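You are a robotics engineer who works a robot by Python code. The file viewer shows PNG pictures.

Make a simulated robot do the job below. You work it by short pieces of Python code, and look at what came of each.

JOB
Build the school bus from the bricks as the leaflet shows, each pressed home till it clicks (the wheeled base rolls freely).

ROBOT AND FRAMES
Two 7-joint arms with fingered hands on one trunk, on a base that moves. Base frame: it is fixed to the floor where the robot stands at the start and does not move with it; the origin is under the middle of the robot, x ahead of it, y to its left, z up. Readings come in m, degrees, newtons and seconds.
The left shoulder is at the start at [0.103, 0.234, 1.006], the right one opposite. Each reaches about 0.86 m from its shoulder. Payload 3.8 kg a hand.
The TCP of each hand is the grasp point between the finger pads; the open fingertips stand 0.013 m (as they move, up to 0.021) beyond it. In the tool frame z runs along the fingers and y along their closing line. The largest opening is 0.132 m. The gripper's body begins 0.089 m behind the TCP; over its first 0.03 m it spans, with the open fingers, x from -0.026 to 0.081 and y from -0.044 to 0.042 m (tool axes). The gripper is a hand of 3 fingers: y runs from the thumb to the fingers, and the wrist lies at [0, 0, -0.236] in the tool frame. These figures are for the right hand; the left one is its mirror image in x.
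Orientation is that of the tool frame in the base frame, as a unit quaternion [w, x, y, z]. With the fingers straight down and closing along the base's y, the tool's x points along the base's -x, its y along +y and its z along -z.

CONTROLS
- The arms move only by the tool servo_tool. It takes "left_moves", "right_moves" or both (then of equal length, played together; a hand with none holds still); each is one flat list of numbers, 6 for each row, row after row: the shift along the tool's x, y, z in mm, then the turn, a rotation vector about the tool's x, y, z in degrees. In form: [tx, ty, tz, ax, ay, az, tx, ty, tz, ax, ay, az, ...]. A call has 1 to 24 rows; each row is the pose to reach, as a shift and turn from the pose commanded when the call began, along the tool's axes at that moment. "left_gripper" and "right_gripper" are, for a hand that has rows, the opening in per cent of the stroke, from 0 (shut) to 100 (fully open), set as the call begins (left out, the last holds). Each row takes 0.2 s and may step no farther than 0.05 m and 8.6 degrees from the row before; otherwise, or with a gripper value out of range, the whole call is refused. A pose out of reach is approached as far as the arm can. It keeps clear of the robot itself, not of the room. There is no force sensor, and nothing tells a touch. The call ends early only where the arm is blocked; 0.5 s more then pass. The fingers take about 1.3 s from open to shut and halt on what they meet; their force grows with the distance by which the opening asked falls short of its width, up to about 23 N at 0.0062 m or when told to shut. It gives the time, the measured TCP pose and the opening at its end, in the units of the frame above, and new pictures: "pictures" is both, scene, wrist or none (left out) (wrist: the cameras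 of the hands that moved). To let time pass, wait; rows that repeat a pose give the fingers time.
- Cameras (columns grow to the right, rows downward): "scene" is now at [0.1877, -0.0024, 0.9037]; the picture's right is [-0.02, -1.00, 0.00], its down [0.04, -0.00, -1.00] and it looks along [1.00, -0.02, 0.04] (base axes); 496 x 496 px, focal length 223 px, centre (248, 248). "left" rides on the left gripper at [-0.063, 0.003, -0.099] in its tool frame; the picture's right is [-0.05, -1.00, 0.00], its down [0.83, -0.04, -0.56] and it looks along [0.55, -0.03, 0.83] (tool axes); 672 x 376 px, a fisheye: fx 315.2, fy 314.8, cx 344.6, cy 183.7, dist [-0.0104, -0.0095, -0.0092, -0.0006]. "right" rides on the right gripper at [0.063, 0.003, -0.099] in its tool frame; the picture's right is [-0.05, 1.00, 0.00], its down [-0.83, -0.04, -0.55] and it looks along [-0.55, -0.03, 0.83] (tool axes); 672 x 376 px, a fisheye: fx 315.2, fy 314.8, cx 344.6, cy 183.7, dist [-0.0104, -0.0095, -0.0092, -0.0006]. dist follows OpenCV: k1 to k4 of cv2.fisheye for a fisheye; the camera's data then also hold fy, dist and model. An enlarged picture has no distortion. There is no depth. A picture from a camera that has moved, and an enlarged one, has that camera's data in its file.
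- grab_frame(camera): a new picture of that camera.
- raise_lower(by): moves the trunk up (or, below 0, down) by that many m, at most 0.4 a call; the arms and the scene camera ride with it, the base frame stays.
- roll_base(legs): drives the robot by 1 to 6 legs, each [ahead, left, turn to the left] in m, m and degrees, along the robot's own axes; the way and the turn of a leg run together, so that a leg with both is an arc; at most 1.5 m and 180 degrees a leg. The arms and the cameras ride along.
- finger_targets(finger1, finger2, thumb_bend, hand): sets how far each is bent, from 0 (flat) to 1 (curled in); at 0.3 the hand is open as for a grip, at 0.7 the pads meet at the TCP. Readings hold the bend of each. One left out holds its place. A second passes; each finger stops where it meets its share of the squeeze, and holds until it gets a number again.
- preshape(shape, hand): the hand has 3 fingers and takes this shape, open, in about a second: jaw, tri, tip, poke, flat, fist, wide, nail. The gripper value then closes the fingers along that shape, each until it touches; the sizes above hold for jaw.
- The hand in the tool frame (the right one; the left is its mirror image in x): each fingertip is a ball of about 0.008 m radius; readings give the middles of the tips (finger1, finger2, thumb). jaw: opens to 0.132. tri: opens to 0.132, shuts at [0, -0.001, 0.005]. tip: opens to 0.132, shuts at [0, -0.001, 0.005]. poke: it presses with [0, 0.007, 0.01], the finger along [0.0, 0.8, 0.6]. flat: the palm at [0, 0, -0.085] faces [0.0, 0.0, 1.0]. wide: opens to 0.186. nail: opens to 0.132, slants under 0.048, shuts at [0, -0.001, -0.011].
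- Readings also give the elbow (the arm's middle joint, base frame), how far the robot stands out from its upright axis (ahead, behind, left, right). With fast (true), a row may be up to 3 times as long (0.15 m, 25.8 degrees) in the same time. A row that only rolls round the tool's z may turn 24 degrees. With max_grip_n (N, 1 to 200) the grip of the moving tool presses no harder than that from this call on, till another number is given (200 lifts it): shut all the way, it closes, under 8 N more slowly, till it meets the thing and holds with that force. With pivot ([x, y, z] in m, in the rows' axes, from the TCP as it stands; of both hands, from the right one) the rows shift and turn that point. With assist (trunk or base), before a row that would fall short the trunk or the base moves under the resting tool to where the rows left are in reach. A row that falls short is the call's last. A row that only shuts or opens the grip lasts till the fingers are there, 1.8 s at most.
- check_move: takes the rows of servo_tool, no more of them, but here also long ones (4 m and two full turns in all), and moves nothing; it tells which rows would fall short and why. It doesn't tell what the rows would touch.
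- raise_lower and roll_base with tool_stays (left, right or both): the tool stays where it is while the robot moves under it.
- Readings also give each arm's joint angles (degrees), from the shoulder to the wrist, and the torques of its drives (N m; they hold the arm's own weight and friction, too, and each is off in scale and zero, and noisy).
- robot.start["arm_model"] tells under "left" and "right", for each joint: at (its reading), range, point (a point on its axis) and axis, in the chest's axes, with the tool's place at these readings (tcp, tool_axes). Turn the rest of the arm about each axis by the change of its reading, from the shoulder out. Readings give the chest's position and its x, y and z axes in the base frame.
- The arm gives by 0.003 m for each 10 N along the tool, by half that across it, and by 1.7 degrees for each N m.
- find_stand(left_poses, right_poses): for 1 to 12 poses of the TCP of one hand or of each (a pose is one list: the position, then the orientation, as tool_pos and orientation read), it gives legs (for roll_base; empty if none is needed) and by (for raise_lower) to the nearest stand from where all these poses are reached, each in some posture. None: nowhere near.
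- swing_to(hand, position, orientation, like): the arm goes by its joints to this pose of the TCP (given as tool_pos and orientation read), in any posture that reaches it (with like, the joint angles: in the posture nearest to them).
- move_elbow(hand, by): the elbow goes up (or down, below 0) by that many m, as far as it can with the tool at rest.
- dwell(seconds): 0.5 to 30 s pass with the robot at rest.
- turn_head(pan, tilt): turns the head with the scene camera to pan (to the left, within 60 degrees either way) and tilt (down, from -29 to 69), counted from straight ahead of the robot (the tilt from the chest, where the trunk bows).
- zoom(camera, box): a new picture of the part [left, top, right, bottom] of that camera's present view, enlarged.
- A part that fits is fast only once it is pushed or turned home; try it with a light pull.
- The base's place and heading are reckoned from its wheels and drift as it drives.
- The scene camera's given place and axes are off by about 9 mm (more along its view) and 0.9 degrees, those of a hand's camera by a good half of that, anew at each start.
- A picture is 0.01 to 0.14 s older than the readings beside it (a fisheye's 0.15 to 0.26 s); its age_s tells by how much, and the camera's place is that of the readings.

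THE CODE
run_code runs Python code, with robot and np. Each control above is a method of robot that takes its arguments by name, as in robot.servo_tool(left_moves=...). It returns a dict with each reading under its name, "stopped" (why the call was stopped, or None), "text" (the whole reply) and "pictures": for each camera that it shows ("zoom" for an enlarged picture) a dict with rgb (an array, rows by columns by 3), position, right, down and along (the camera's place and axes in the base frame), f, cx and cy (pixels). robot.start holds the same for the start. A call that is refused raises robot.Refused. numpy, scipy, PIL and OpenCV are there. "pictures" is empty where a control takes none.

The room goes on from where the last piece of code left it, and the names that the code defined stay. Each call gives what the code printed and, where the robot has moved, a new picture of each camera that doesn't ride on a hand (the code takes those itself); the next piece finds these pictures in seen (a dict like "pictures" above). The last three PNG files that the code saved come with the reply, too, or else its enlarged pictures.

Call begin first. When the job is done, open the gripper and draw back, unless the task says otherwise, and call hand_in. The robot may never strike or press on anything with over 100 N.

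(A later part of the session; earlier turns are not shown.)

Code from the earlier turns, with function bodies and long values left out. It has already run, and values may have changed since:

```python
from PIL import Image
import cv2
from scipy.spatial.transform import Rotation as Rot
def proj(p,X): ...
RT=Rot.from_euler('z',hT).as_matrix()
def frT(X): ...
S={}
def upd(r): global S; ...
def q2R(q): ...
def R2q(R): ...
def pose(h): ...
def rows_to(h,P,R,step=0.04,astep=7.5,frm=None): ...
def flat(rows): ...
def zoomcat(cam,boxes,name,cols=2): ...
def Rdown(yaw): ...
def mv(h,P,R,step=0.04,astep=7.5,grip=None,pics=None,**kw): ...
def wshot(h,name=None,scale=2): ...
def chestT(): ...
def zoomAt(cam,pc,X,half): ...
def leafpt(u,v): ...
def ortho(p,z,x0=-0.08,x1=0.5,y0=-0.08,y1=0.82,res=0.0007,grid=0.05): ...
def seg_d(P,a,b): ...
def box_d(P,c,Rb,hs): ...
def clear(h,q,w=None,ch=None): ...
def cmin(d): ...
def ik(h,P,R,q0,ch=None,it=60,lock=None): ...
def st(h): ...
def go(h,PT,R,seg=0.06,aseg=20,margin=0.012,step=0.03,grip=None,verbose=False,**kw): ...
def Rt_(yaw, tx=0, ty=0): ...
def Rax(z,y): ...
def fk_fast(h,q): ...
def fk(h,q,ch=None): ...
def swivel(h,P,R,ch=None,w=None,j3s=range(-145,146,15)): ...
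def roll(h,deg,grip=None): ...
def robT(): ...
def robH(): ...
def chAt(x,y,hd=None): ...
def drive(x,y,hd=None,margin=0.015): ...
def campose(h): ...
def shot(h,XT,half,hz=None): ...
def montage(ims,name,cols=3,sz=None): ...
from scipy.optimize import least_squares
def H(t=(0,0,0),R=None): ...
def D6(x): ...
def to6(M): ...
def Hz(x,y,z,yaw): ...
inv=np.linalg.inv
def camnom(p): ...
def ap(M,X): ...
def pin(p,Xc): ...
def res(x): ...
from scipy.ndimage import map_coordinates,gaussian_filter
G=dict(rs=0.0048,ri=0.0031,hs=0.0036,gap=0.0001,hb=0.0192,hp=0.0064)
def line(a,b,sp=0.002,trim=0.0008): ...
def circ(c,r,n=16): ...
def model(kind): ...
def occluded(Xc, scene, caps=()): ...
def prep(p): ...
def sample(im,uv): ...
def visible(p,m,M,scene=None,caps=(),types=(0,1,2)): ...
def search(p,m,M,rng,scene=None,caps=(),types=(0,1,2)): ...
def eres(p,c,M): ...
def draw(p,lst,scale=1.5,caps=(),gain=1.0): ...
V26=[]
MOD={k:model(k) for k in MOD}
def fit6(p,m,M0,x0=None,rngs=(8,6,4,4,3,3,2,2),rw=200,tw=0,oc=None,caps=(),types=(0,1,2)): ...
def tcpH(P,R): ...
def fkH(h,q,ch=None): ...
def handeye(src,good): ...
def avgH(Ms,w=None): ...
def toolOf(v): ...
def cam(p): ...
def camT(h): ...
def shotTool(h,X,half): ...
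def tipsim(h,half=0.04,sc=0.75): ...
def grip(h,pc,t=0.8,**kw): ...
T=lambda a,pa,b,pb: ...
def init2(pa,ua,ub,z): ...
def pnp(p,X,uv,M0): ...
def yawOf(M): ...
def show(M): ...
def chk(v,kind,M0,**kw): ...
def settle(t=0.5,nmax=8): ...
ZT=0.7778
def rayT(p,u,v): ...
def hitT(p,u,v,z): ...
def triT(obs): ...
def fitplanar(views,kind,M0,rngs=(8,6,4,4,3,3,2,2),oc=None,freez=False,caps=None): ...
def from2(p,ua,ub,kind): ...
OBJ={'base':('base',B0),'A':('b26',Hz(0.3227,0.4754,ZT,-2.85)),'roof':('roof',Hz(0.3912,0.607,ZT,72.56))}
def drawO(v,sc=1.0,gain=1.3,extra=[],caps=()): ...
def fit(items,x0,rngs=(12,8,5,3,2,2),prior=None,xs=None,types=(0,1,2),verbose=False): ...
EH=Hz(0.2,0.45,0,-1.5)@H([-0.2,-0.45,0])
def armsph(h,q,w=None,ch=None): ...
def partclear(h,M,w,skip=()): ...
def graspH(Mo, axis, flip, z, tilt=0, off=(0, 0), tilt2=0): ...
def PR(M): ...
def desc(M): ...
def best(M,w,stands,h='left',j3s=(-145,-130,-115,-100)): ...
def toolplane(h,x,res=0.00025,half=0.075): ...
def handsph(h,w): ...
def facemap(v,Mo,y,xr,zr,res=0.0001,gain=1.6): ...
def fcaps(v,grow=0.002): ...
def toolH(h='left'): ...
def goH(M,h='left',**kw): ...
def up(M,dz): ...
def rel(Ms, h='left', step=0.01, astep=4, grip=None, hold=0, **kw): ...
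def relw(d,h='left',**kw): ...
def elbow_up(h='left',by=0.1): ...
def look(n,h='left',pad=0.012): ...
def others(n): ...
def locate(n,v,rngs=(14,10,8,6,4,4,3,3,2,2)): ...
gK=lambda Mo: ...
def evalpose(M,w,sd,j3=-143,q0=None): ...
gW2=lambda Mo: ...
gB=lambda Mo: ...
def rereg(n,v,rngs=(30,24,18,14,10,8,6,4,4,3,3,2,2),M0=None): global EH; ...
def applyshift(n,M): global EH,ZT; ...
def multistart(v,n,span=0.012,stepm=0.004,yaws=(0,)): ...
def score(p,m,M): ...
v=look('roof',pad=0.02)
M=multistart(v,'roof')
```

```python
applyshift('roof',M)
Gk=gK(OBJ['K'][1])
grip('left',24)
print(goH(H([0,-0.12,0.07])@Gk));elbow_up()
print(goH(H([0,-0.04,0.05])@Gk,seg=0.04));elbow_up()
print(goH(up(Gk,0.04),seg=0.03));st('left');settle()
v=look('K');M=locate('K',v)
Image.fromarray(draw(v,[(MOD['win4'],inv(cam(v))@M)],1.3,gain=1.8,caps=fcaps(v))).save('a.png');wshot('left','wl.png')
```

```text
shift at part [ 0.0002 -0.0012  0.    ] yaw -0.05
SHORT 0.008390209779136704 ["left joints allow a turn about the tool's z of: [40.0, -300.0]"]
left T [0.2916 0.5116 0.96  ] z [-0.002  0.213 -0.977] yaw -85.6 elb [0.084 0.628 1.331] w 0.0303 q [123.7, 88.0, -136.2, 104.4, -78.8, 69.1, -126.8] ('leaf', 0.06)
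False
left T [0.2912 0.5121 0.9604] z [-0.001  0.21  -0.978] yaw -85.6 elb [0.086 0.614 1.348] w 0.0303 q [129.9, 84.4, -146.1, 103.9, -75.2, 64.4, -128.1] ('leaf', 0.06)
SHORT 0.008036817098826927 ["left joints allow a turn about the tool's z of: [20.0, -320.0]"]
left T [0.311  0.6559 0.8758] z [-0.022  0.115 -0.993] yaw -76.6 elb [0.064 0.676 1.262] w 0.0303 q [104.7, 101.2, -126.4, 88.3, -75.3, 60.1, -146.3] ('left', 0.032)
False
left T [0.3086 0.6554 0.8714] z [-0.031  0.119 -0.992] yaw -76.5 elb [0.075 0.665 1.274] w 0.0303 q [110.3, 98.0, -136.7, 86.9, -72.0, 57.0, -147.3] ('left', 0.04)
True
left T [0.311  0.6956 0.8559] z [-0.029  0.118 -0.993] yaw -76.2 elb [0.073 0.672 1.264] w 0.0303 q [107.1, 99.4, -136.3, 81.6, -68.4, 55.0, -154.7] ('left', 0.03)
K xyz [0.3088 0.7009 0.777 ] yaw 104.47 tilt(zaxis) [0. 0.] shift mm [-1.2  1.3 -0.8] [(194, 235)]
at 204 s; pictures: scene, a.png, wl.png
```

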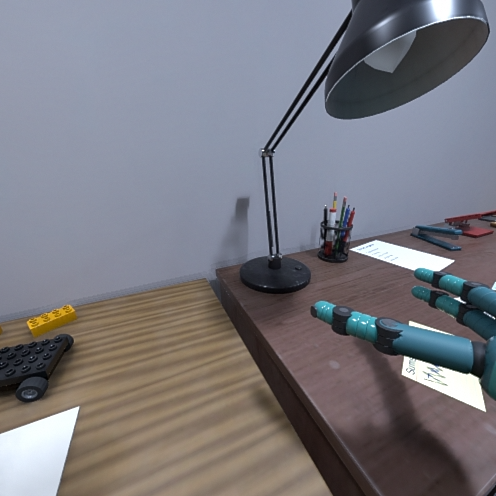

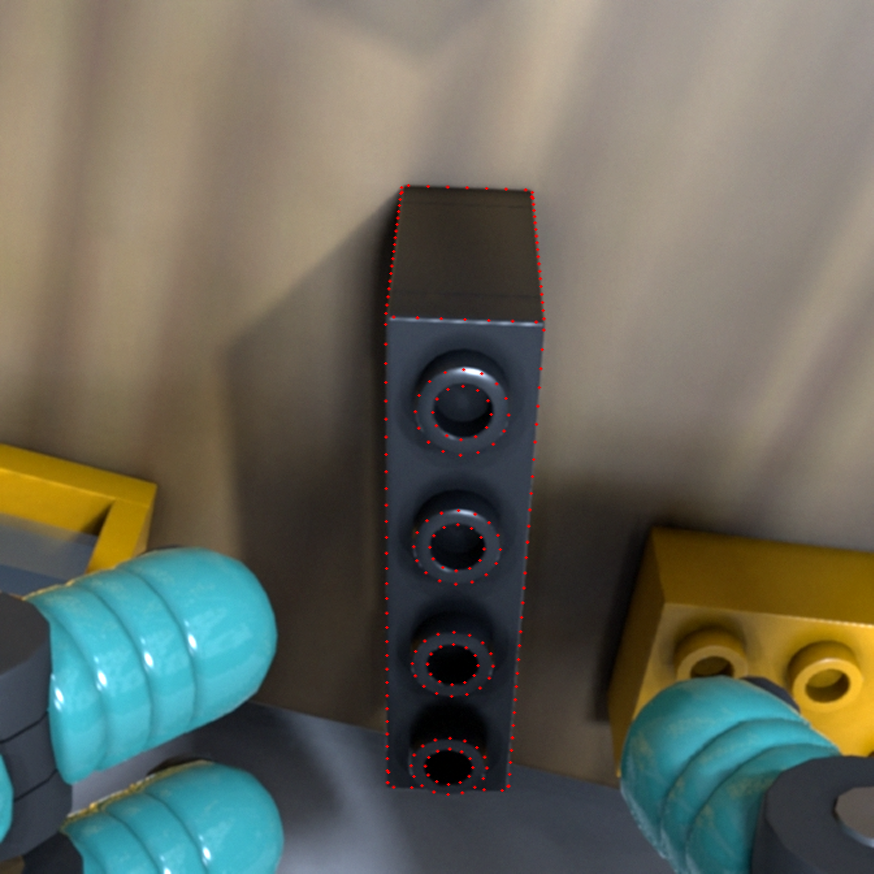

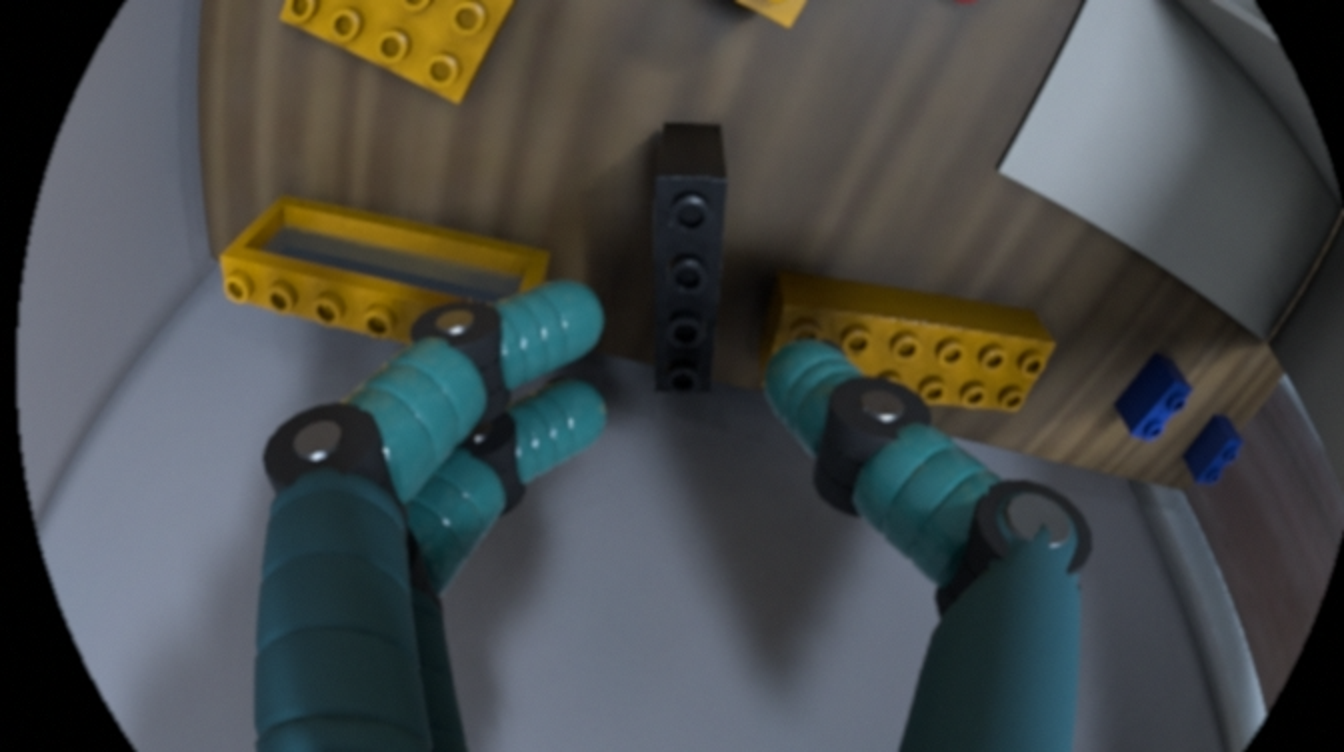

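```python
def go(h,PT,R,seg=0.06,aseg=20,margin=0.012,step=0.025,grip=None,verbose=False,**kw):
    P=frT(PT)
    for it in range(60):
        p0,R0=pose(h);d=P-p0;rv=Rot.from_matrix(R@R0.T).as_rotvec()
        n=max(1,int(np.ceil(np.linalg.norm(d)/seg)),int(np.ceil(np.degrees(np.linalg.norm(rv))/aseg)))
        p1_=p0+d/n;R1=Rot.from_rotvec(rv/n).as_matrix()@R0
        q0=S[h+'_joint angles'];c0=cmin(clear(h,q0))
        q,e=ik(h,p1_,R1,q0);c=cmin(clear(h,q,None if grip is None else max(S[h+'_width'],grip/100*0.132)))
        if c[1]<margin and c[1]<c0[1]-0.0005:
            print('HALT predicted',c,q.round(0));st(h);return False
        if e>0.004: print('HALT reach',round(e,4),q.round(0));st(h);return False
        r=mv(h,p1_,R1,step=step,grip=grip,**kw)
        if np.linalg.norm(pose(h)[0]-p1_)>0.003 and not r.get('stopped'): settle()
        if verbose: st(h)
        pe=np.linalg.norm(pose(h)[0]-p1_)
        if r.get('stopped') or pe>0.008:
            print('SHORT',pe,r['text'].split('\n')[-2:]);st(h);return False
        if n==1:return True
def approach(v,Gt,h='left',step=0.008,stop=0.0):
    T0=toolOf(v);dz=T0[2,3]-Gt[2,3]
    rel([inv(T0)@up(Gt,dz),inv(T0)@up(Gt,stop)],h,step=step);settle()
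OBJ['K']=('win4',H([0,0,ZT-M[2,3]])@M)
Gk=gK(M);grip('left',20);print(cmin(partclear('left',Gk,0.027,['K'])))
approach(v,Gk,stop=0.0);st('left');print(Gk[:3,3],S['chest position'])
v2=look('K');M2=locate('K',v2,rngs=(8,6,4,4,3,3,2,2));print('err in tool',to6(inv(toolOf(v2))@gK(M2))*1000)
Image.fromarray(draw(v2,[(MOD['win4'],inv(cam(v2))@M2)],1.3,gain=1.8,caps=fcaps(v2))).save('a.png')
```

```text
('W2', 0.005)
left T [0.3103 0.6969 0.8187] z [-0.033  0.111 -0.993] yaw -75.6 elb [0.081 0.669 1.239] w 0.0262 q [86.7, 95.2, -121.4, 77.9, -67.0, 51.2, -155.0] ('left', 0.028)
[0.3097 0.6974 0.8169] [0.6545, 0.1054, 1.1747]
K xyz [0.3099 0.7005 0.7777] yaw 104.47 tilt(zaxis) [0. 0.] shift mm [ 1.  -0.3 -0.1] [(181, 234)]
err in tool [ 0.1114  0.3728  0.5417 -4.5035  7.0188 -3.2051]
at 208 s; pictures: scene, a.png
```

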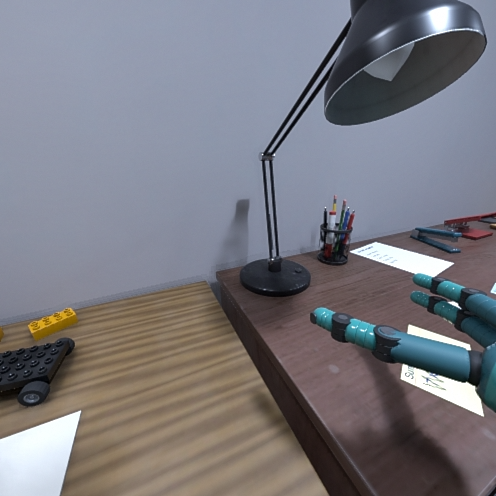

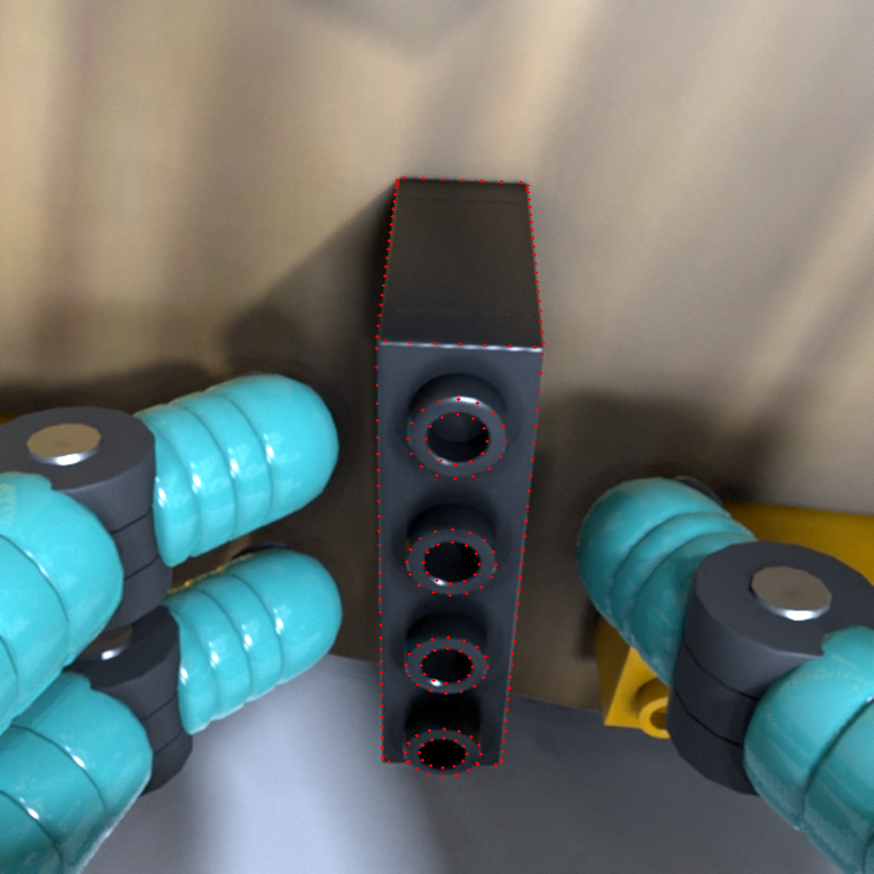

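```python
def inhand(n,Mt,h='left',rngs=(14,10,8,6,4,4,3,3,2,2),pad=0.012,rw=20,v=None):
    # Mt: guess of tool<-object ; returns refined
    k=OBJ[n][0];m=MOD[k]
    if v is None: v=shot(h,ap(toolH(h)@Mt,np.array([[0,0,m['h']*0.7]]))[0],max(m['a'],0.012)+pad,m['h']/2+0.005)
    M,x,q=fit6(v,m,inv(camT(h))@Mt,rngs=rngs,rw=rw,caps=fcaps(v))
    Mt2=camT(h)@M;print('inhand',n,'d mm',(x[:3]*1000).round(2),'deg',np.degrees(x[3:]).round(2),q,'| world',show(toolOf(v)@Mt2));return Mt2,v
def drawH(v,n,Mt,sc=1.0,gain=1.5,extra=[]): return draw(v,[(MOD[OBJ[n][0]],inv(camT(v['h']))@Mt)]+extra,sc,gain=gain,caps=fcaps(v))
Mt=inv(toolOf(v2))@M2
grip('left',0,max_grip_n=7);print(S['left_width'],S['left_fingertips'])
Mt,va=inhand('K',Mt)
relw([0,0,0.02],step=0.005);settle();print(S['left_width'])
Mt,vb=inhand('K',Mt);st('left')
montage([drawH(va,'K',Mt),drawH(vb,'K',Mt)],'m.png',2)
```

```text
0.0105 [[-0.0125, 0.0118, 0.0056], [0.0117, 0.0129, 0.0051], [0.0, -0.0148, 0.0039]]
inhand K d mm [-0.79  0.04  1.  ] deg [-0.4   1.26 -0.29] (95, 205) | world xyz [0.31   0.6998 0.7786] yaw 104.11 tilt(zaxis) [-0.66  1.06]
0.0114
inhand K d mm [-0.35  0.38  0.2 ] deg [-0.94  0.57  1.21] (162, 211) | world xyz [0.3091 0.6986 0.7978] yaw 105.34 tilt(zaxis) [-1.7   1.46]
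left T [0.3092 0.6966 0.8371] z [-0.034  0.109 -0.993] yaw -75.8 elb [0.071 0.673 1.246] w 0.0114 q [89.0, 97.5, -120.3, 79.2, -68.7, 54.4, -154.6] ('left', 0.027)
at 213 s; pictures: scene, m.png
```

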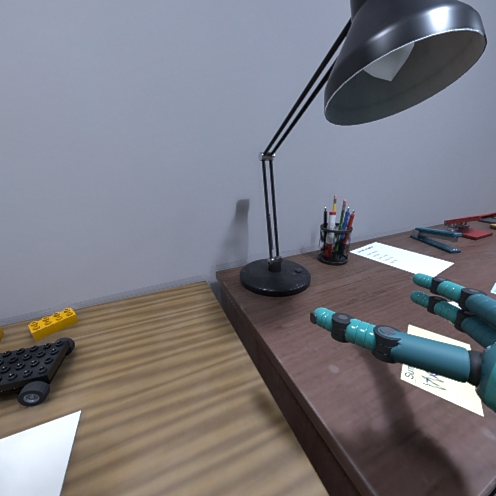

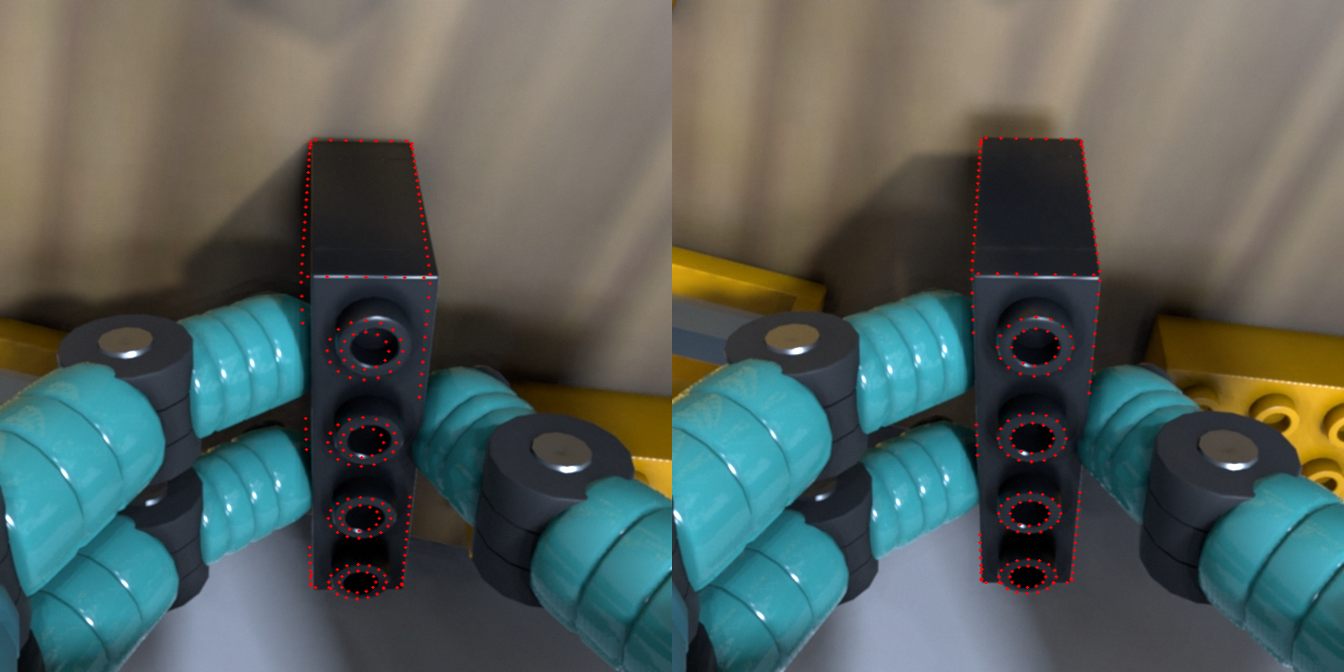

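```python
T0=toolH()
print(goH(H([0,-0.02,0.03])@T0,seg=0.03));st('left')
def at(M,x,y,z):
    M=M.copy();M[:3,3]=[x,y,z];return M
print(goH(at(T0,0.32,0.58,0.895)));elbow_up()
print(goH(at(T0,0.33,0.16,0.895)));st('left');settle()
Mt,vb=inhand('K',Mt)
wshot('left','wl.png')
```

```text
True
left T [0.3122 0.6776 0.8664] z [-0.034  0.109 -0.993] yaw -75.6 elb [0.065 0.678 1.258] w 0.0114 q [93.4, 100.0, -118.3, 83.6, -72.8, 59.6, -150.0] ('left', 0.028)
True
left T [0.3221 0.5794 0.8925] z [-0.033  0.111 -0.993] yaw -76.1 elb [0.093 0.639 1.288] w 0.0112 q [113.8, 91.6, -135.7, 91.2, -71.9, 59.6, -136.5] ('left', 0.064)
True
left T [0.3325 0.1609 0.894 ] z [-0.031  0.108 -0.994] yaw -75.6 elb [0.193 0.372 1.246] w 0.0037 q [106.6, 38.9, -109.5, 69.1, -66.1, 71.1, -101.0] ('back', 0.086)
inhand K d mm [-0.38  1.31 -1.23] deg [ 3.22  0.47 -1.2 ] (68, 142) | world xyz [0.3309 0.1624 0.8543] yaw 104.27 tilt(zaxis) [1.09 2.95]
at 235 s; pictures: scene, wl.png
```

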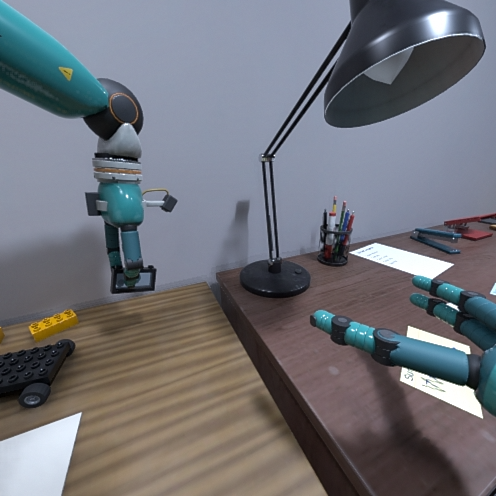

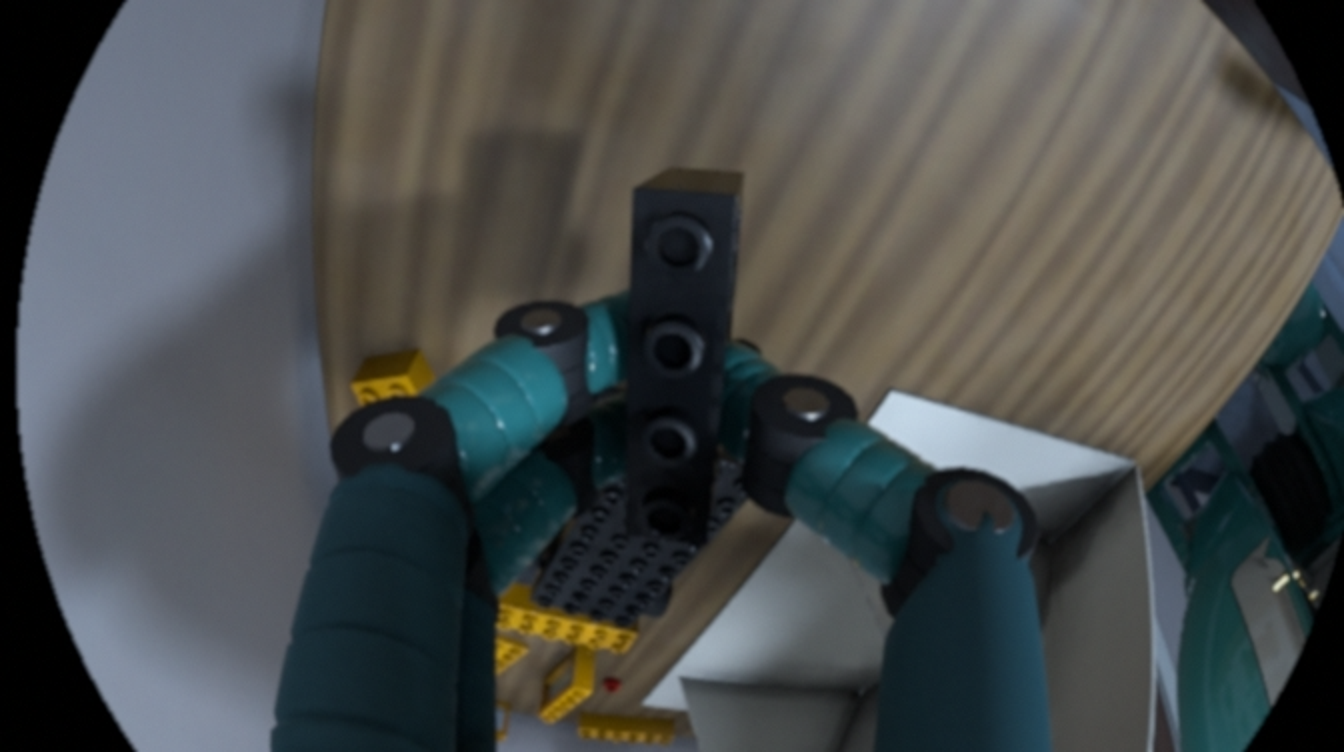

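```python
wl=wshot('left');wl.update(h='left',tcp=pose('left'),tips=np.array(S['left_fingertips']))
def pnpF(p,h,X,uv,Mt):
    pp=dict(p,position=np.zeros(3),right=np.eye(3)[0],down=np.eye(3)[1],along=np.eye(3)[2])
    f=least_squares(lambda x:(proj(pp,ap(inv(camT(h))@Mt@D6(x),np.array(X)))-np.array(uv)).ravel(),np.zeros(6));print(f.fun.round(1));return Mt@D6(f.x)
hh=0.0384
X=[[-.024,0,hh+.0045],[-.008,0,hh+.0045],[.008,0,hh+.0045],[.024,0,hh+.0045],[-.032,-.008,hh],[-.032,.008,hh],[-.032,-.008,0],[-.032,.008,0]]
uv=np.array([(679,245),(676,349),(671,440),(666,517),(635,190),(740,196),(671,169),(743,173)])/2
Mt2=pnpF(wl,'left',X,uv,Mt);Mt2,vb=inhand('K',Mt2,rngs=(8,6,4,4,3,3,2,2));print(S['left_fingertips'],ap(inv(Mt2),np.array(S['left_fingertips'])))
zs=robot.zoom(camera='scene',box=[85,220,175,310])['pictures']['zoom']
montage([drawH(vb,'K',Mt2),cv2.resize(zs['rgb'],(672,672))],'m.png',2)
```

```text
[ 0.6  1.5 -0.5  0.  -0.2 -0.4  0.5 -0.2 -0.2 -1.  -0.2 -0.5 -0.9 -0.   0.9  0.6]
inhand K d mm [-0.3   0.01  1.91] deg [ 0.12  0.01 -0.36] (173, 251) | world xyz [0.33   0.1594 0.8693] yaw 103.27 tilt(zaxis) [ 10.69 -14.75]
[[-0.0119, 0.0079, 0.0046], [0.0122, 0.0067, 0.0036], [-0.0005, -0.008, 0.0016]] [[-0.0041 -0.0082  0.023 ]
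 [ 0.0197 -0.007   0.0193]
 [ 0.0074  0.0079  0.022 ]]
at 235 s; pictures: m.png
```

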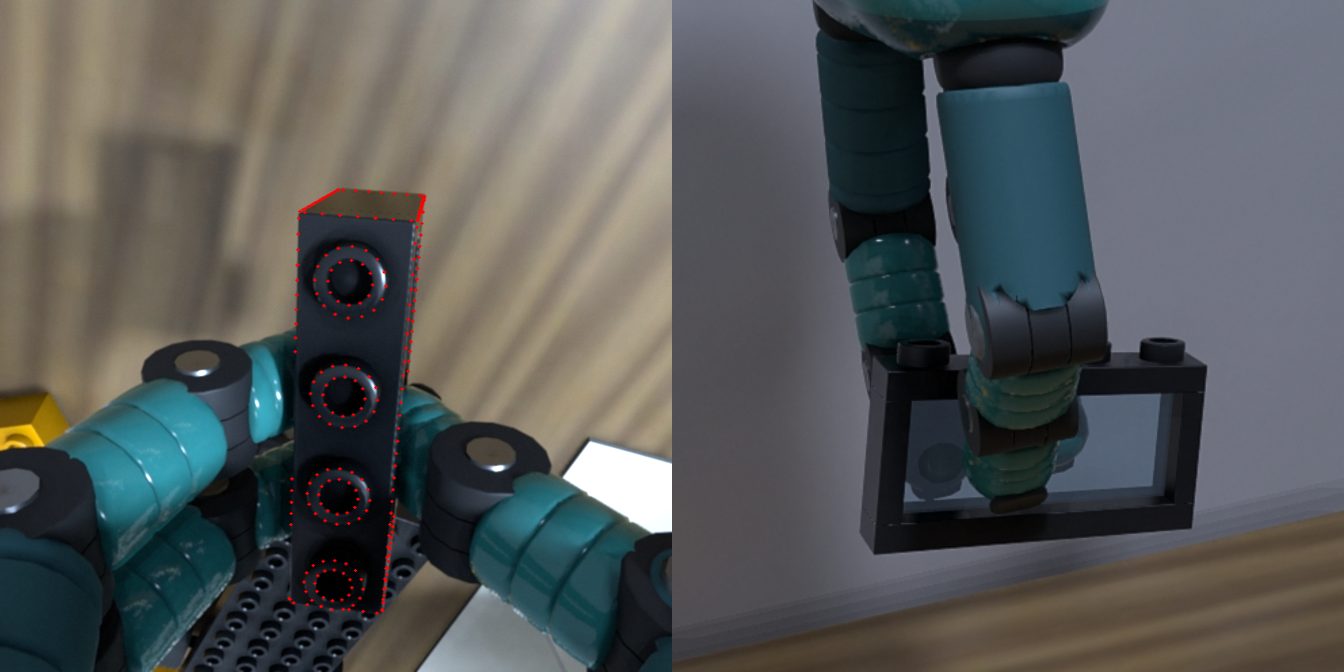

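```python
Mt=Mt2
Mo=Hz(0.33,0.15,ZT+0.05,103)
Tt=Mo@inv(Mt);print(desc(Tt));print(goH(Tt,aseg=8));settle();st('left')
Mt,vb=inhand('K',Mt,rngs=(10,8,6,4,4,3,3,2,2))
def sshot(XT,half):
    p=robot.grab_frame(camera='scene')['pictures']['scene'];p=dict(p,h='scene')
    c=ap(inv(cam(p)),np.array([XT],float));u,v=pin(p,c)[0];r_=p['f']*half/c[0,2]
    z=dict(robot.zoom(camera='scene',box=[float(max(0,u-r_)),float(max(0,v-r_)),float(min(495,u+r_)),float(min(495,v+r_))])['pictures']['zoom']);z['h']='scene';return z
r=upd(robot.turn_head(pan=12,tilt=25))
zs=sshot([0.33,0.15,0.84],0.07)
montage([drawH(vb,'K',Mt),cv2.resize(draw(zs,[(MOD['win4'],inv(cam(zs))@toolOf(vb)@Mt)],1.35,gain=1.5),(672,672))],'m.png',2)
```

```text
p [0.328  0.1581 0.8521] z [ 0.15 -0.16 -0.98] cam side [ 0.22 -0.96  0.19]
True
left T [0.3282 0.159  0.8501] z [ 0.151 -0.153 -0.977] yaw -76.0 elb [0.196 0.426 1.247] w 0.0037 q [105.0, 48.3, -114.5, 89.3, -82.3, 43.9, -86.8] ('leaf', 0.077)
inhand K d mm [-0.01  0.13  0.1 ] deg [ 0.19 -0.09  0.14] (195, 251) | world xyz [0.3296 0.1515 0.8254] yaw 103.08 tilt(zaxis) [ 0.43 -0.28]
at 239 s; pictures: scene, m.png
```

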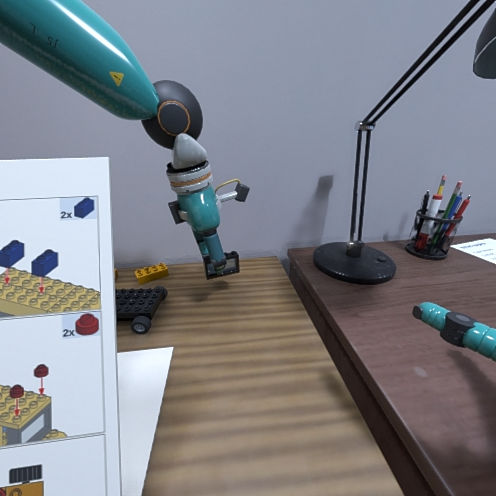

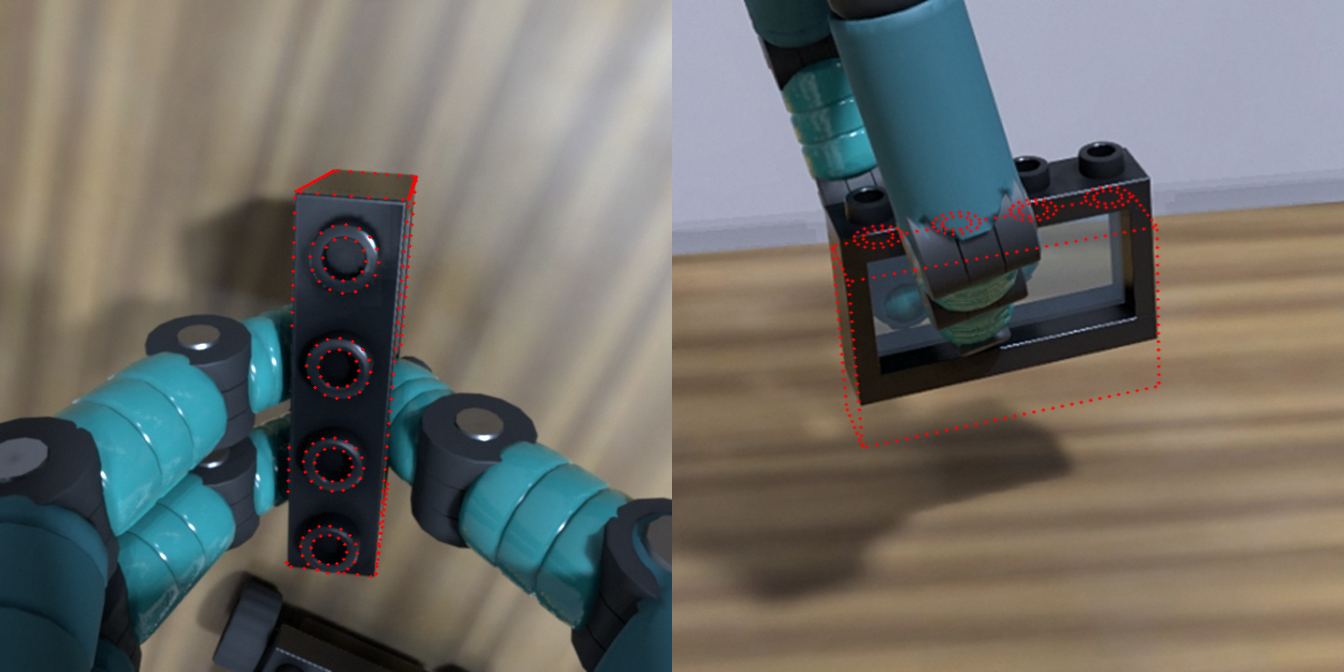

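```python
Mw=toolOf(vb)@Mt
relw([0,0,ZT+0.004-Mw[2,3]],step=0.008);settle()
Mt,vb=inhand('K',Mt,rngs=(6,4,3,2,2));Mw=toolOf(vb)@Mt
relw([0,0,ZT-0.0005-Mw[2,3]],step=0.002);settle()
Mt,vb=inhand('K',Mt,rngs=(6,4,3,2,2));Mw=toolOf(vb)@Mt
for pc in(8,14,22,30):
    grip('left',pc);print(S['left_width'])
OBJ['K']=('win4',Hz(Mw[0,3],Mw[1,3],ZT,yawOf(Mw)))
v=look('K');M=locate('K',v)
montage([draw(v,[(MOD['win4'],inv(cam(v))@M)],1,gain=1.8,caps=fcaps(v))],'m.png',2)
```

```text
inhand K d mm [-0.18 -0.71 -0.14] deg [-1.06 -0.04  0.87] (191, 252) | world xyz [0.3313 0.151  0.7833] yaw 103.93 tilt(zaxis) [-0.6  -0.53]
inhand K d mm [-0.11 -0.01  0.14] deg [-0.08  0.17  0.27] (182, 252) | world xyz [0.3311 0.1496 0.7775] yaw 104.21 tilt(zaxis) [-0.76 -0.33]
0.0105
0.0188
0.0291
0.0392
K xyz [0.3306 0.1494 0.7775] yaw 104.36 tilt(zaxis) [0. 0.] shift mm [-0.5 -0.2 -0.3] [(227, 283)]
at 252 s; pictures: scene, m.png
```

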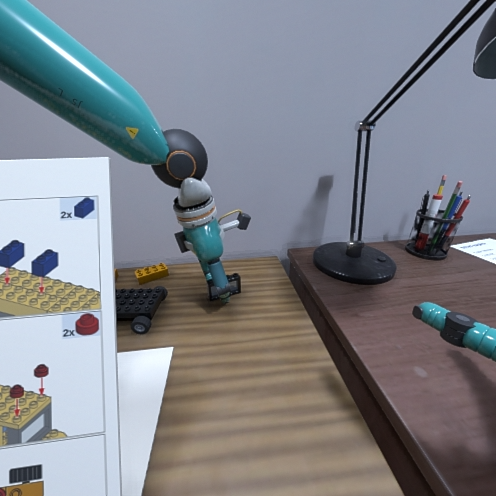

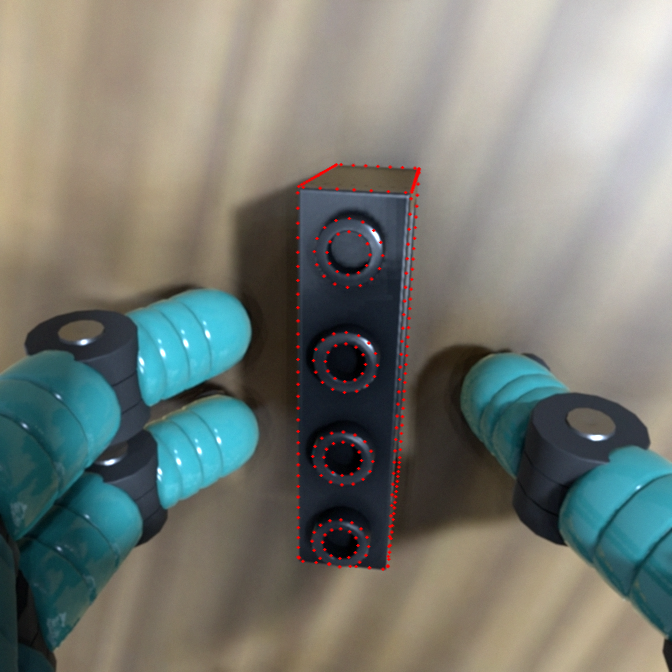

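```python
OBJ['K']=('win4',H([0,0,ZT-M[2,3]])@M)
relw([0,0,0.06],step=0.015);settle()
grip('left',0);print(S['left_fingertips'],S['left_width'])
tips0=np.array([[-0.012,0.008,0.005],[0.012,0.008,0.005],[0,-0.009,0.004]])
for tilt,t2 in((12,14),(14,20),(8,20)):
    Mg=graspH(OBJ['B'][1],'x',1,0.03,tilt,tilt2=t2,off=(0.016,0))
    loc=ap(inv(OBJ['B'][1])@Mg,tips0);print(tilt,t2,desc(Mg),loc.round(4).tolist())
    for dd in([0,0,0.04],[0,0,0],[0.045,-0.028,0]):
        print('   ',[evalpose(H(dd)@Mg,0.0,(*robT(),robH()),j3)[:2] for j3 in(-143,-120)])
```

```text
[[-0.0118, 0.0042, 0.0047], [0.0119, 0.0052, 0.0033], [0.0002, -0.0029, 0.0026]] 0.0
12 14 p [0.2454 0.7168 0.8125] z [-0.27  0.17 -0.95] cam side [ 0.1  -0.97 -0.2 ] [[0.0232, -0.0117, 0.0256], [0.0244, 0.0117, 0.0305], [0.0075, -0.0002, 0.0331]]
    [(0.016, 'left'), (0.016, 'left')]
    [(0.016, 'left'), (0.016, 'left')]
    [(0.043, 'left'), (0.043, 'left')]
14 20 p [0.2459 0.7167 0.8124] z [-0.37  0.19 -0.91] cam side [ 0.07 -0.97 -0.23] [[0.0225, -0.0116, 0.0245], [0.0245, 0.0116, 0.03], [0.0079, -0.0002, 0.034]]
    [(0.018, 'left'), (0.018, 'left')]
    [(0.018, 'left'), (0.018, 'left')]
    [(-1, 'reach'), (0.045, 'left')]
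8 20 p [0.2458 0.7172 0.8125] z [-0.36  0.08 -0.93] cam side [ 0.11 -0.99 -0.13] [[0.0229, -0.0119, 0.0257], [0.0241, 0.0119, 0.0288], [0.0079, -0.0001, 0.034]]
    [(-1, 'reach'), (0.005, 'left')]
    [(-1, 'reach'), (-1, 'reach')]
    [(-1, 'reach'), (-1, 'reach')]
at 258 s; pictures: scene
```

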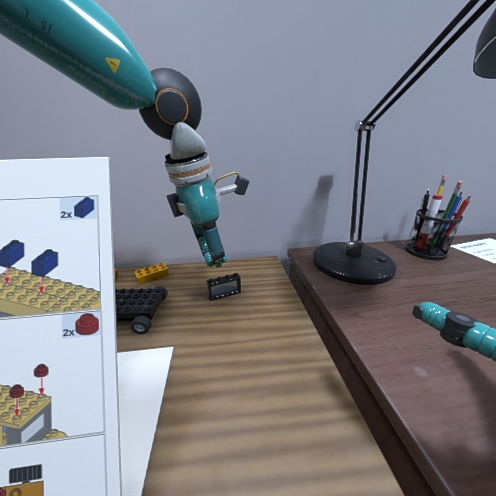

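```python
tips0=np.array([[-0.012,0.005,0.0045],[0.012,0.005,0.004],[0,-0.004,0.003]])
def pokeH(P,yaw,tx,ty):
    R=RT.T@Rt_(yaw,tx,ty);k=np.argmin((tips0@R.T)[:,2]);return H(np.array(P)-R@tips0[k],R),k
Pb=ap(OBJ['B'][1],np.array([[0.016,0,0.0192+0.0095]]))[0];print(Pb)
for yaw in(-80,-45,-20):
  for tx,ty in((-14,14),(-14,20),(-20,18)):
    Mg,k=pokeH(Pb,yaw,tx,ty);zs_=ap(Mg,tips0)[:,2]-Pb[2]
    print(yaw,tx,ty,k,zs_.round(4),[[evalpose(H(dd)@Mg,0.0,(*robT(),robH()),j3,q0=[100,80,j3,80,-60,45,-70+yaw])[:2] for j3 in(-135,-115)] for dd in([0,0,0.03],[0,0,0],[0.045,-0.028,0])])
```

```text
[0.2441 0.7176 0.8065]
-80 -14 14 0 [0.     0.0071 0.0065] [[(0.015, 'left'), (0.015, 'left')], [(0.015, 'left'), (0.015, 'left')], [(0.042, 'left'), (0.042, 'left')]]
-80 -14 20 0 [0.     0.0094 0.0074] [[(0.022, 'left'), (0.022, 'left')], [(0.022, 'left'), (0.021, 'leaf')], [(0.048, 'left'), (0.043, 'leaf')]]
-80 -20 18 0 [0.     0.009  0.0081] [[(0.021, 'left'), (0.021, 'left')], [(0.021, 'left'), (0.021, 'left')], [(0.048, 'left'), (0.046, 'leaf')]]
-45 -14 14 0 [0.     0.0086 0.0055] [[(0.009, 'left'), (0.009, 'left')], [(0.009, 'left'), (0.009, 'left')], [(0.036, 'left'), (0.036, 'left')]]
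-45 -14 20 0 [0.     0.0102 0.0056] [[(0.015, 'left'), (0.015, 'left')], [(0.015, 'left'), (0.015, 'left')], [(0.042, 'left'), (0.04, 'leaf')]]
-45 -20 18 0 [0.     0.0113 0.007 ] [[(0.013, 'left'), (0.013, 'left')], [(0.013, 'left'), (0.013, 'left')], [(0.039, 'left'), (0.039, 'left')]]
-20 -14 14 0 [0.     0.0078 0.0038] [[(0.011, 'left'), (0.011, 'left')], [(0.011, 'left'), (0.011, 'left')], [(0.038, 'left'), (0.038, 'left')]]
-20 -14 20 0 [0.     0.0086 0.0033] [[(0.017, 'left'), (0.017, 'left')], [(0.017, 'left'), (0.016, 'leaf')], [(0.043, 'left'), (0.039, 'leaf')]]
-20 -20 18 0 [0.     0.0105 0.0048] [[(0.015, 'left'), (0.015, 'left')], [(0.015, 'left'), (0.015, 'left')], [(0.041, 'left'), (0.041, 'left')]]
at 258 s; pictures: none, as the robot has not moved
```

```python
Mg,k=pokeH(Pb,-80,-17,19)
grip('left',25)
print(goH(at(H(R=RT.T@Rt_(-80,-5,5)),0.32,0.30,0.90)));elbow_up()
print(goH(at(Mg,0.27,0.58,0.88)));elbow_up()
print(goH(H([0,-0.03,0.055])@Mg,seg=0.04));settle();st('left')
v=look('B');M=locate('B',v)
Image.fromarray(draw(v,[(MOD['b26'],inv(cam(v))@M)],1.3,gain=1.5,caps=fcaps(v))).save('a.png')
```

```text
True
left T [0.3242 0.2992 0.8974] z [-0.089  0.092 -0.992] yaw -79.7 elb [0.173 0.426 1.326] w 0.0327 q [122.5, 49.7, -143.5, 86.2, -43.4, 52.3, -123.9] ('back', 0.088)
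True
left T [0.2704 0.5817 0.8793] z [-0.287  0.321 -0.902] yaw -77.6 elb [0.132 0.594 1.29 ] w 0.0327 q [113.8, 80.3, -142.9, 90.4, -68.2, 69.9, -135.7] ('leaf', 0.072)
True
left T [0.2394 0.6974 0.8711] z [-0.29   0.317 -0.903] yaw -77.2 elb [0.073 0.67  1.26 ] w 0.0327 q [93.2, 96.8, -121.9, 87.9, -80.7, 74.5, -145.4] ('left', 0.035)
B xyz [0.228  0.7149 0.7778] yaw 8.86 tilt(zaxis) [0. 0.] shift mm [-0.2 -0.2 -0. ] [(397, 509)]
at 278 s; pictures: scene, a.png
```

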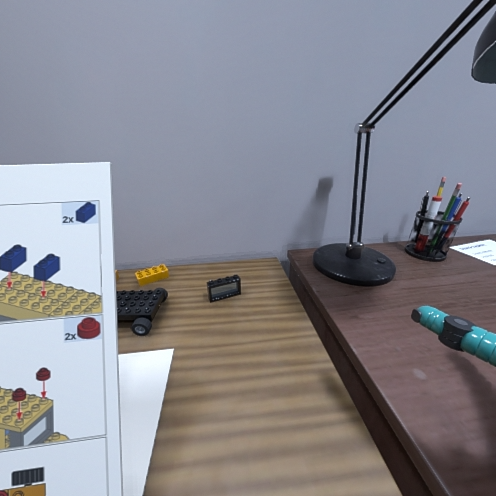

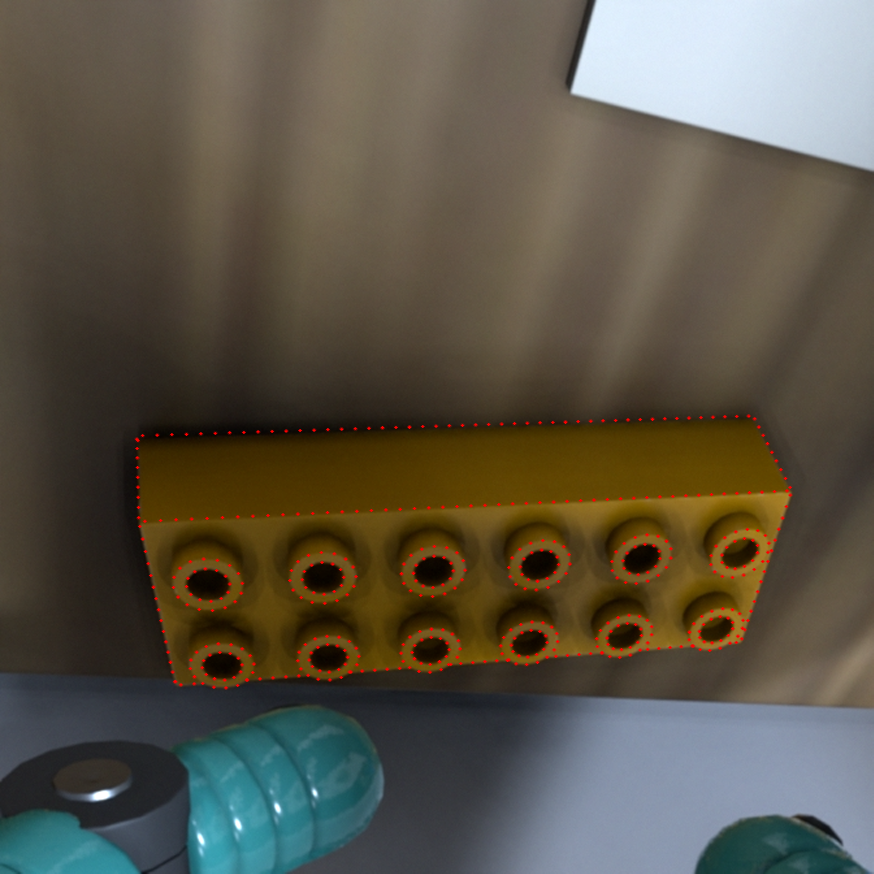

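```python
vB=v;MB_=M
G0=dict(G)
def cost(views):
    tot=0;n=0
    for vv,Mo in views:
        m=model('b26');Mc,x,q=fit6(vv,m,inv(cam(vv))@Mo,rngs=(4,3,2,2),rw=100,caps=fcaps(vv));c=search(vv,m,Mc,3,caps=fcaps(vv));e=eres(vv,c,Mc);tot+=np.minimum(e**2,2.25).sum();n+=len(e)
    return round(np.sqrt(tot/n),3)
views=[(vB,M),(V26[0],Hz(0.3229,0.4756,0.7783,-2.82)),(V26[1],Hz(0.3229,0.4748,0.7769,-2.83))]
for key,vals in(('hs',(0.0038,0.004,0.0042,0.0045)),('gap',(0.0001,0.0002,0.0003,0.0004)),('hb',(0.0186,0.0189,0.0192)),('rs',(0.0046,0.0047,0.0048)),('ri',(0.0028,0.0029,0.003)),('hs',(0.0038,0.004,0.0042,0.0045))):
    cs=[]
    for val in vals: G[key]=val;cs.append(cost(views))
    G[key]=vals[int(np.argmin(cs))];print(key,vals,cs)
print(G)
```

```text
hs (0.0038, 0.004, 0.0042, 0.0045) [np.float64(0.629), np.float64(0.594), np.float64(0.602), np.float64(0.714)]
gap (0.0001, 0.0002, 0.0003, 0.0004) [np.float64(0.594), np.float64(0.549), np.float64(0.577), np.float64(0.676)]
hb (0.0186, 0.0189, 0.0192) [np.float64(0.517), np.float64(0.503), np.float64(0.549)]
rs (0.0046, 0.0047, 0.0048) [np.float64(0.484), np.float64(0.503), np.float64(0.682)]
ri (0.0028, 0.0029, 0.003) [np.float64(0.481), np.float64(0.444), np.float64(0.558)]
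hs (0.0038, 0.004, 0.0042, 0.0045) [np.float64(0.549), np.float64(0.444), np.float64(0.431), np.float64(0.596)]
{'rs': 0.0046, 'ri': 0.0029, 'hs': 0.0042, 'gap': 0.0002, 'hb': 0.0189, 'hp': 0.0064}
at 278 s; pictures: none, as the robot has not moved
```

```python
G.update(hs=0.0041,hb=0.0191,rs=0.00463);MOD={k:model(k) for k in MOD}
M=locate('B',vB,rngs=(4,3,2,2));OBJ['B']=('b26',H([0,0,ZT-M[2,3]])@M)
grip('left',0);tips0=np.array(S['left_fingertips']);print(tips0)
tips0=np.array([[-0.012,0.0047,0.0045],[0.012,0.0047,0.004],[0,-0.004,0.003]])
Pb=ap(M,np.array([[0.016,0,0.0192+0.009]]))[0];Mg,k=pokeH(Pb,-80,-17,19)
approach(vB,Mg,stop=0.003);st('left');tq0=np.array(S['left_joint torques']);print(tq0)
relw([0,0,-0.0045],step=0.0015);settle();st('left');print(S['left_joint torques'],S['left_fingertips'])
v=look('B');M=locate('B',v,rngs=(6,4,3,2,2));print('tips in brick',ap(inv(M)@toolOf(v),v['tips']))
a_=draw(v,[(MOD['b26'],inv(cam(v))@M)],1,gain=1.5,caps=fcaps(v))
relw([0.007,-0.004,0],step=0.002);settle()
OBJ['B']=('b26',H([0.006,-0.003,0])@OBJ['B'][1])
v=look('B');M=multistart(v,'B',span=0.006)
montage([a_,draw(v,[(MOD['b26'],inv(cam(v))@M)],1,gain=1.5,caps=fcaps(v))],'m.png',2)
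```

```text
B xyz [0.2281 0.7148 0.7783] yaw 8.89 tilt(zaxis) [0. 0.] shift mm [-0.2 -0.3  0.5] [(476, 515)]
[[-0.0121  0.0034  0.0044]
 [ 0.0119  0.0041  0.0046]
 [ 0.0002 -0.0041  0.0028]]
left T [0.2411 0.7262 0.8218] z [-0.287  0.327 -0.901] yaw -77.4 elb [0.092 0.663 1.235] w 0.0 q [84.0, 92.0, -122.1, 80.3, -78.1, 66.1, -149.7] ('left', 0.021)
[ 7.76  5.59  4.23 -2.58 -0.15  0.41 -0.08]
left T [0.2424 0.7252 0.8174] z [-0.285  0.326 -0.901] yaw -77.4 elb [0.089 0.661 1.234] w 0.0 q [83.3, 91.5, -122.0, 79.8, -77.9, 65.4, -149.8] ('left', 0.021)
[6.77, 4.93, 3.16, -1.69, 0.16, 0.11, -0.09] [[-0.0118, 0.0035, 0.0038], [0.0119, 0.0041, 0.0046], [0.0002, -0.0041, 0.0028]]
B xyz [0.2285 0.7144 0.7788] yaw 9.12 tilt(zaxis) [0. 0.] shift mm [ 0.4 -0.4  1. ] [(290, 371)]
tips in brick [[ 0.0178 -0.0007  0.0295]
 [ 0.0189  0.0217  0.0374]
 [ 0.011   0.0097  0.0366]]
B xyz [0.2332 0.7106 0.7793] yaw 8.79 tilt(zaxis) [0. 0.] [(295, 363)]
at 289 s; pictures: scene, m.png
```

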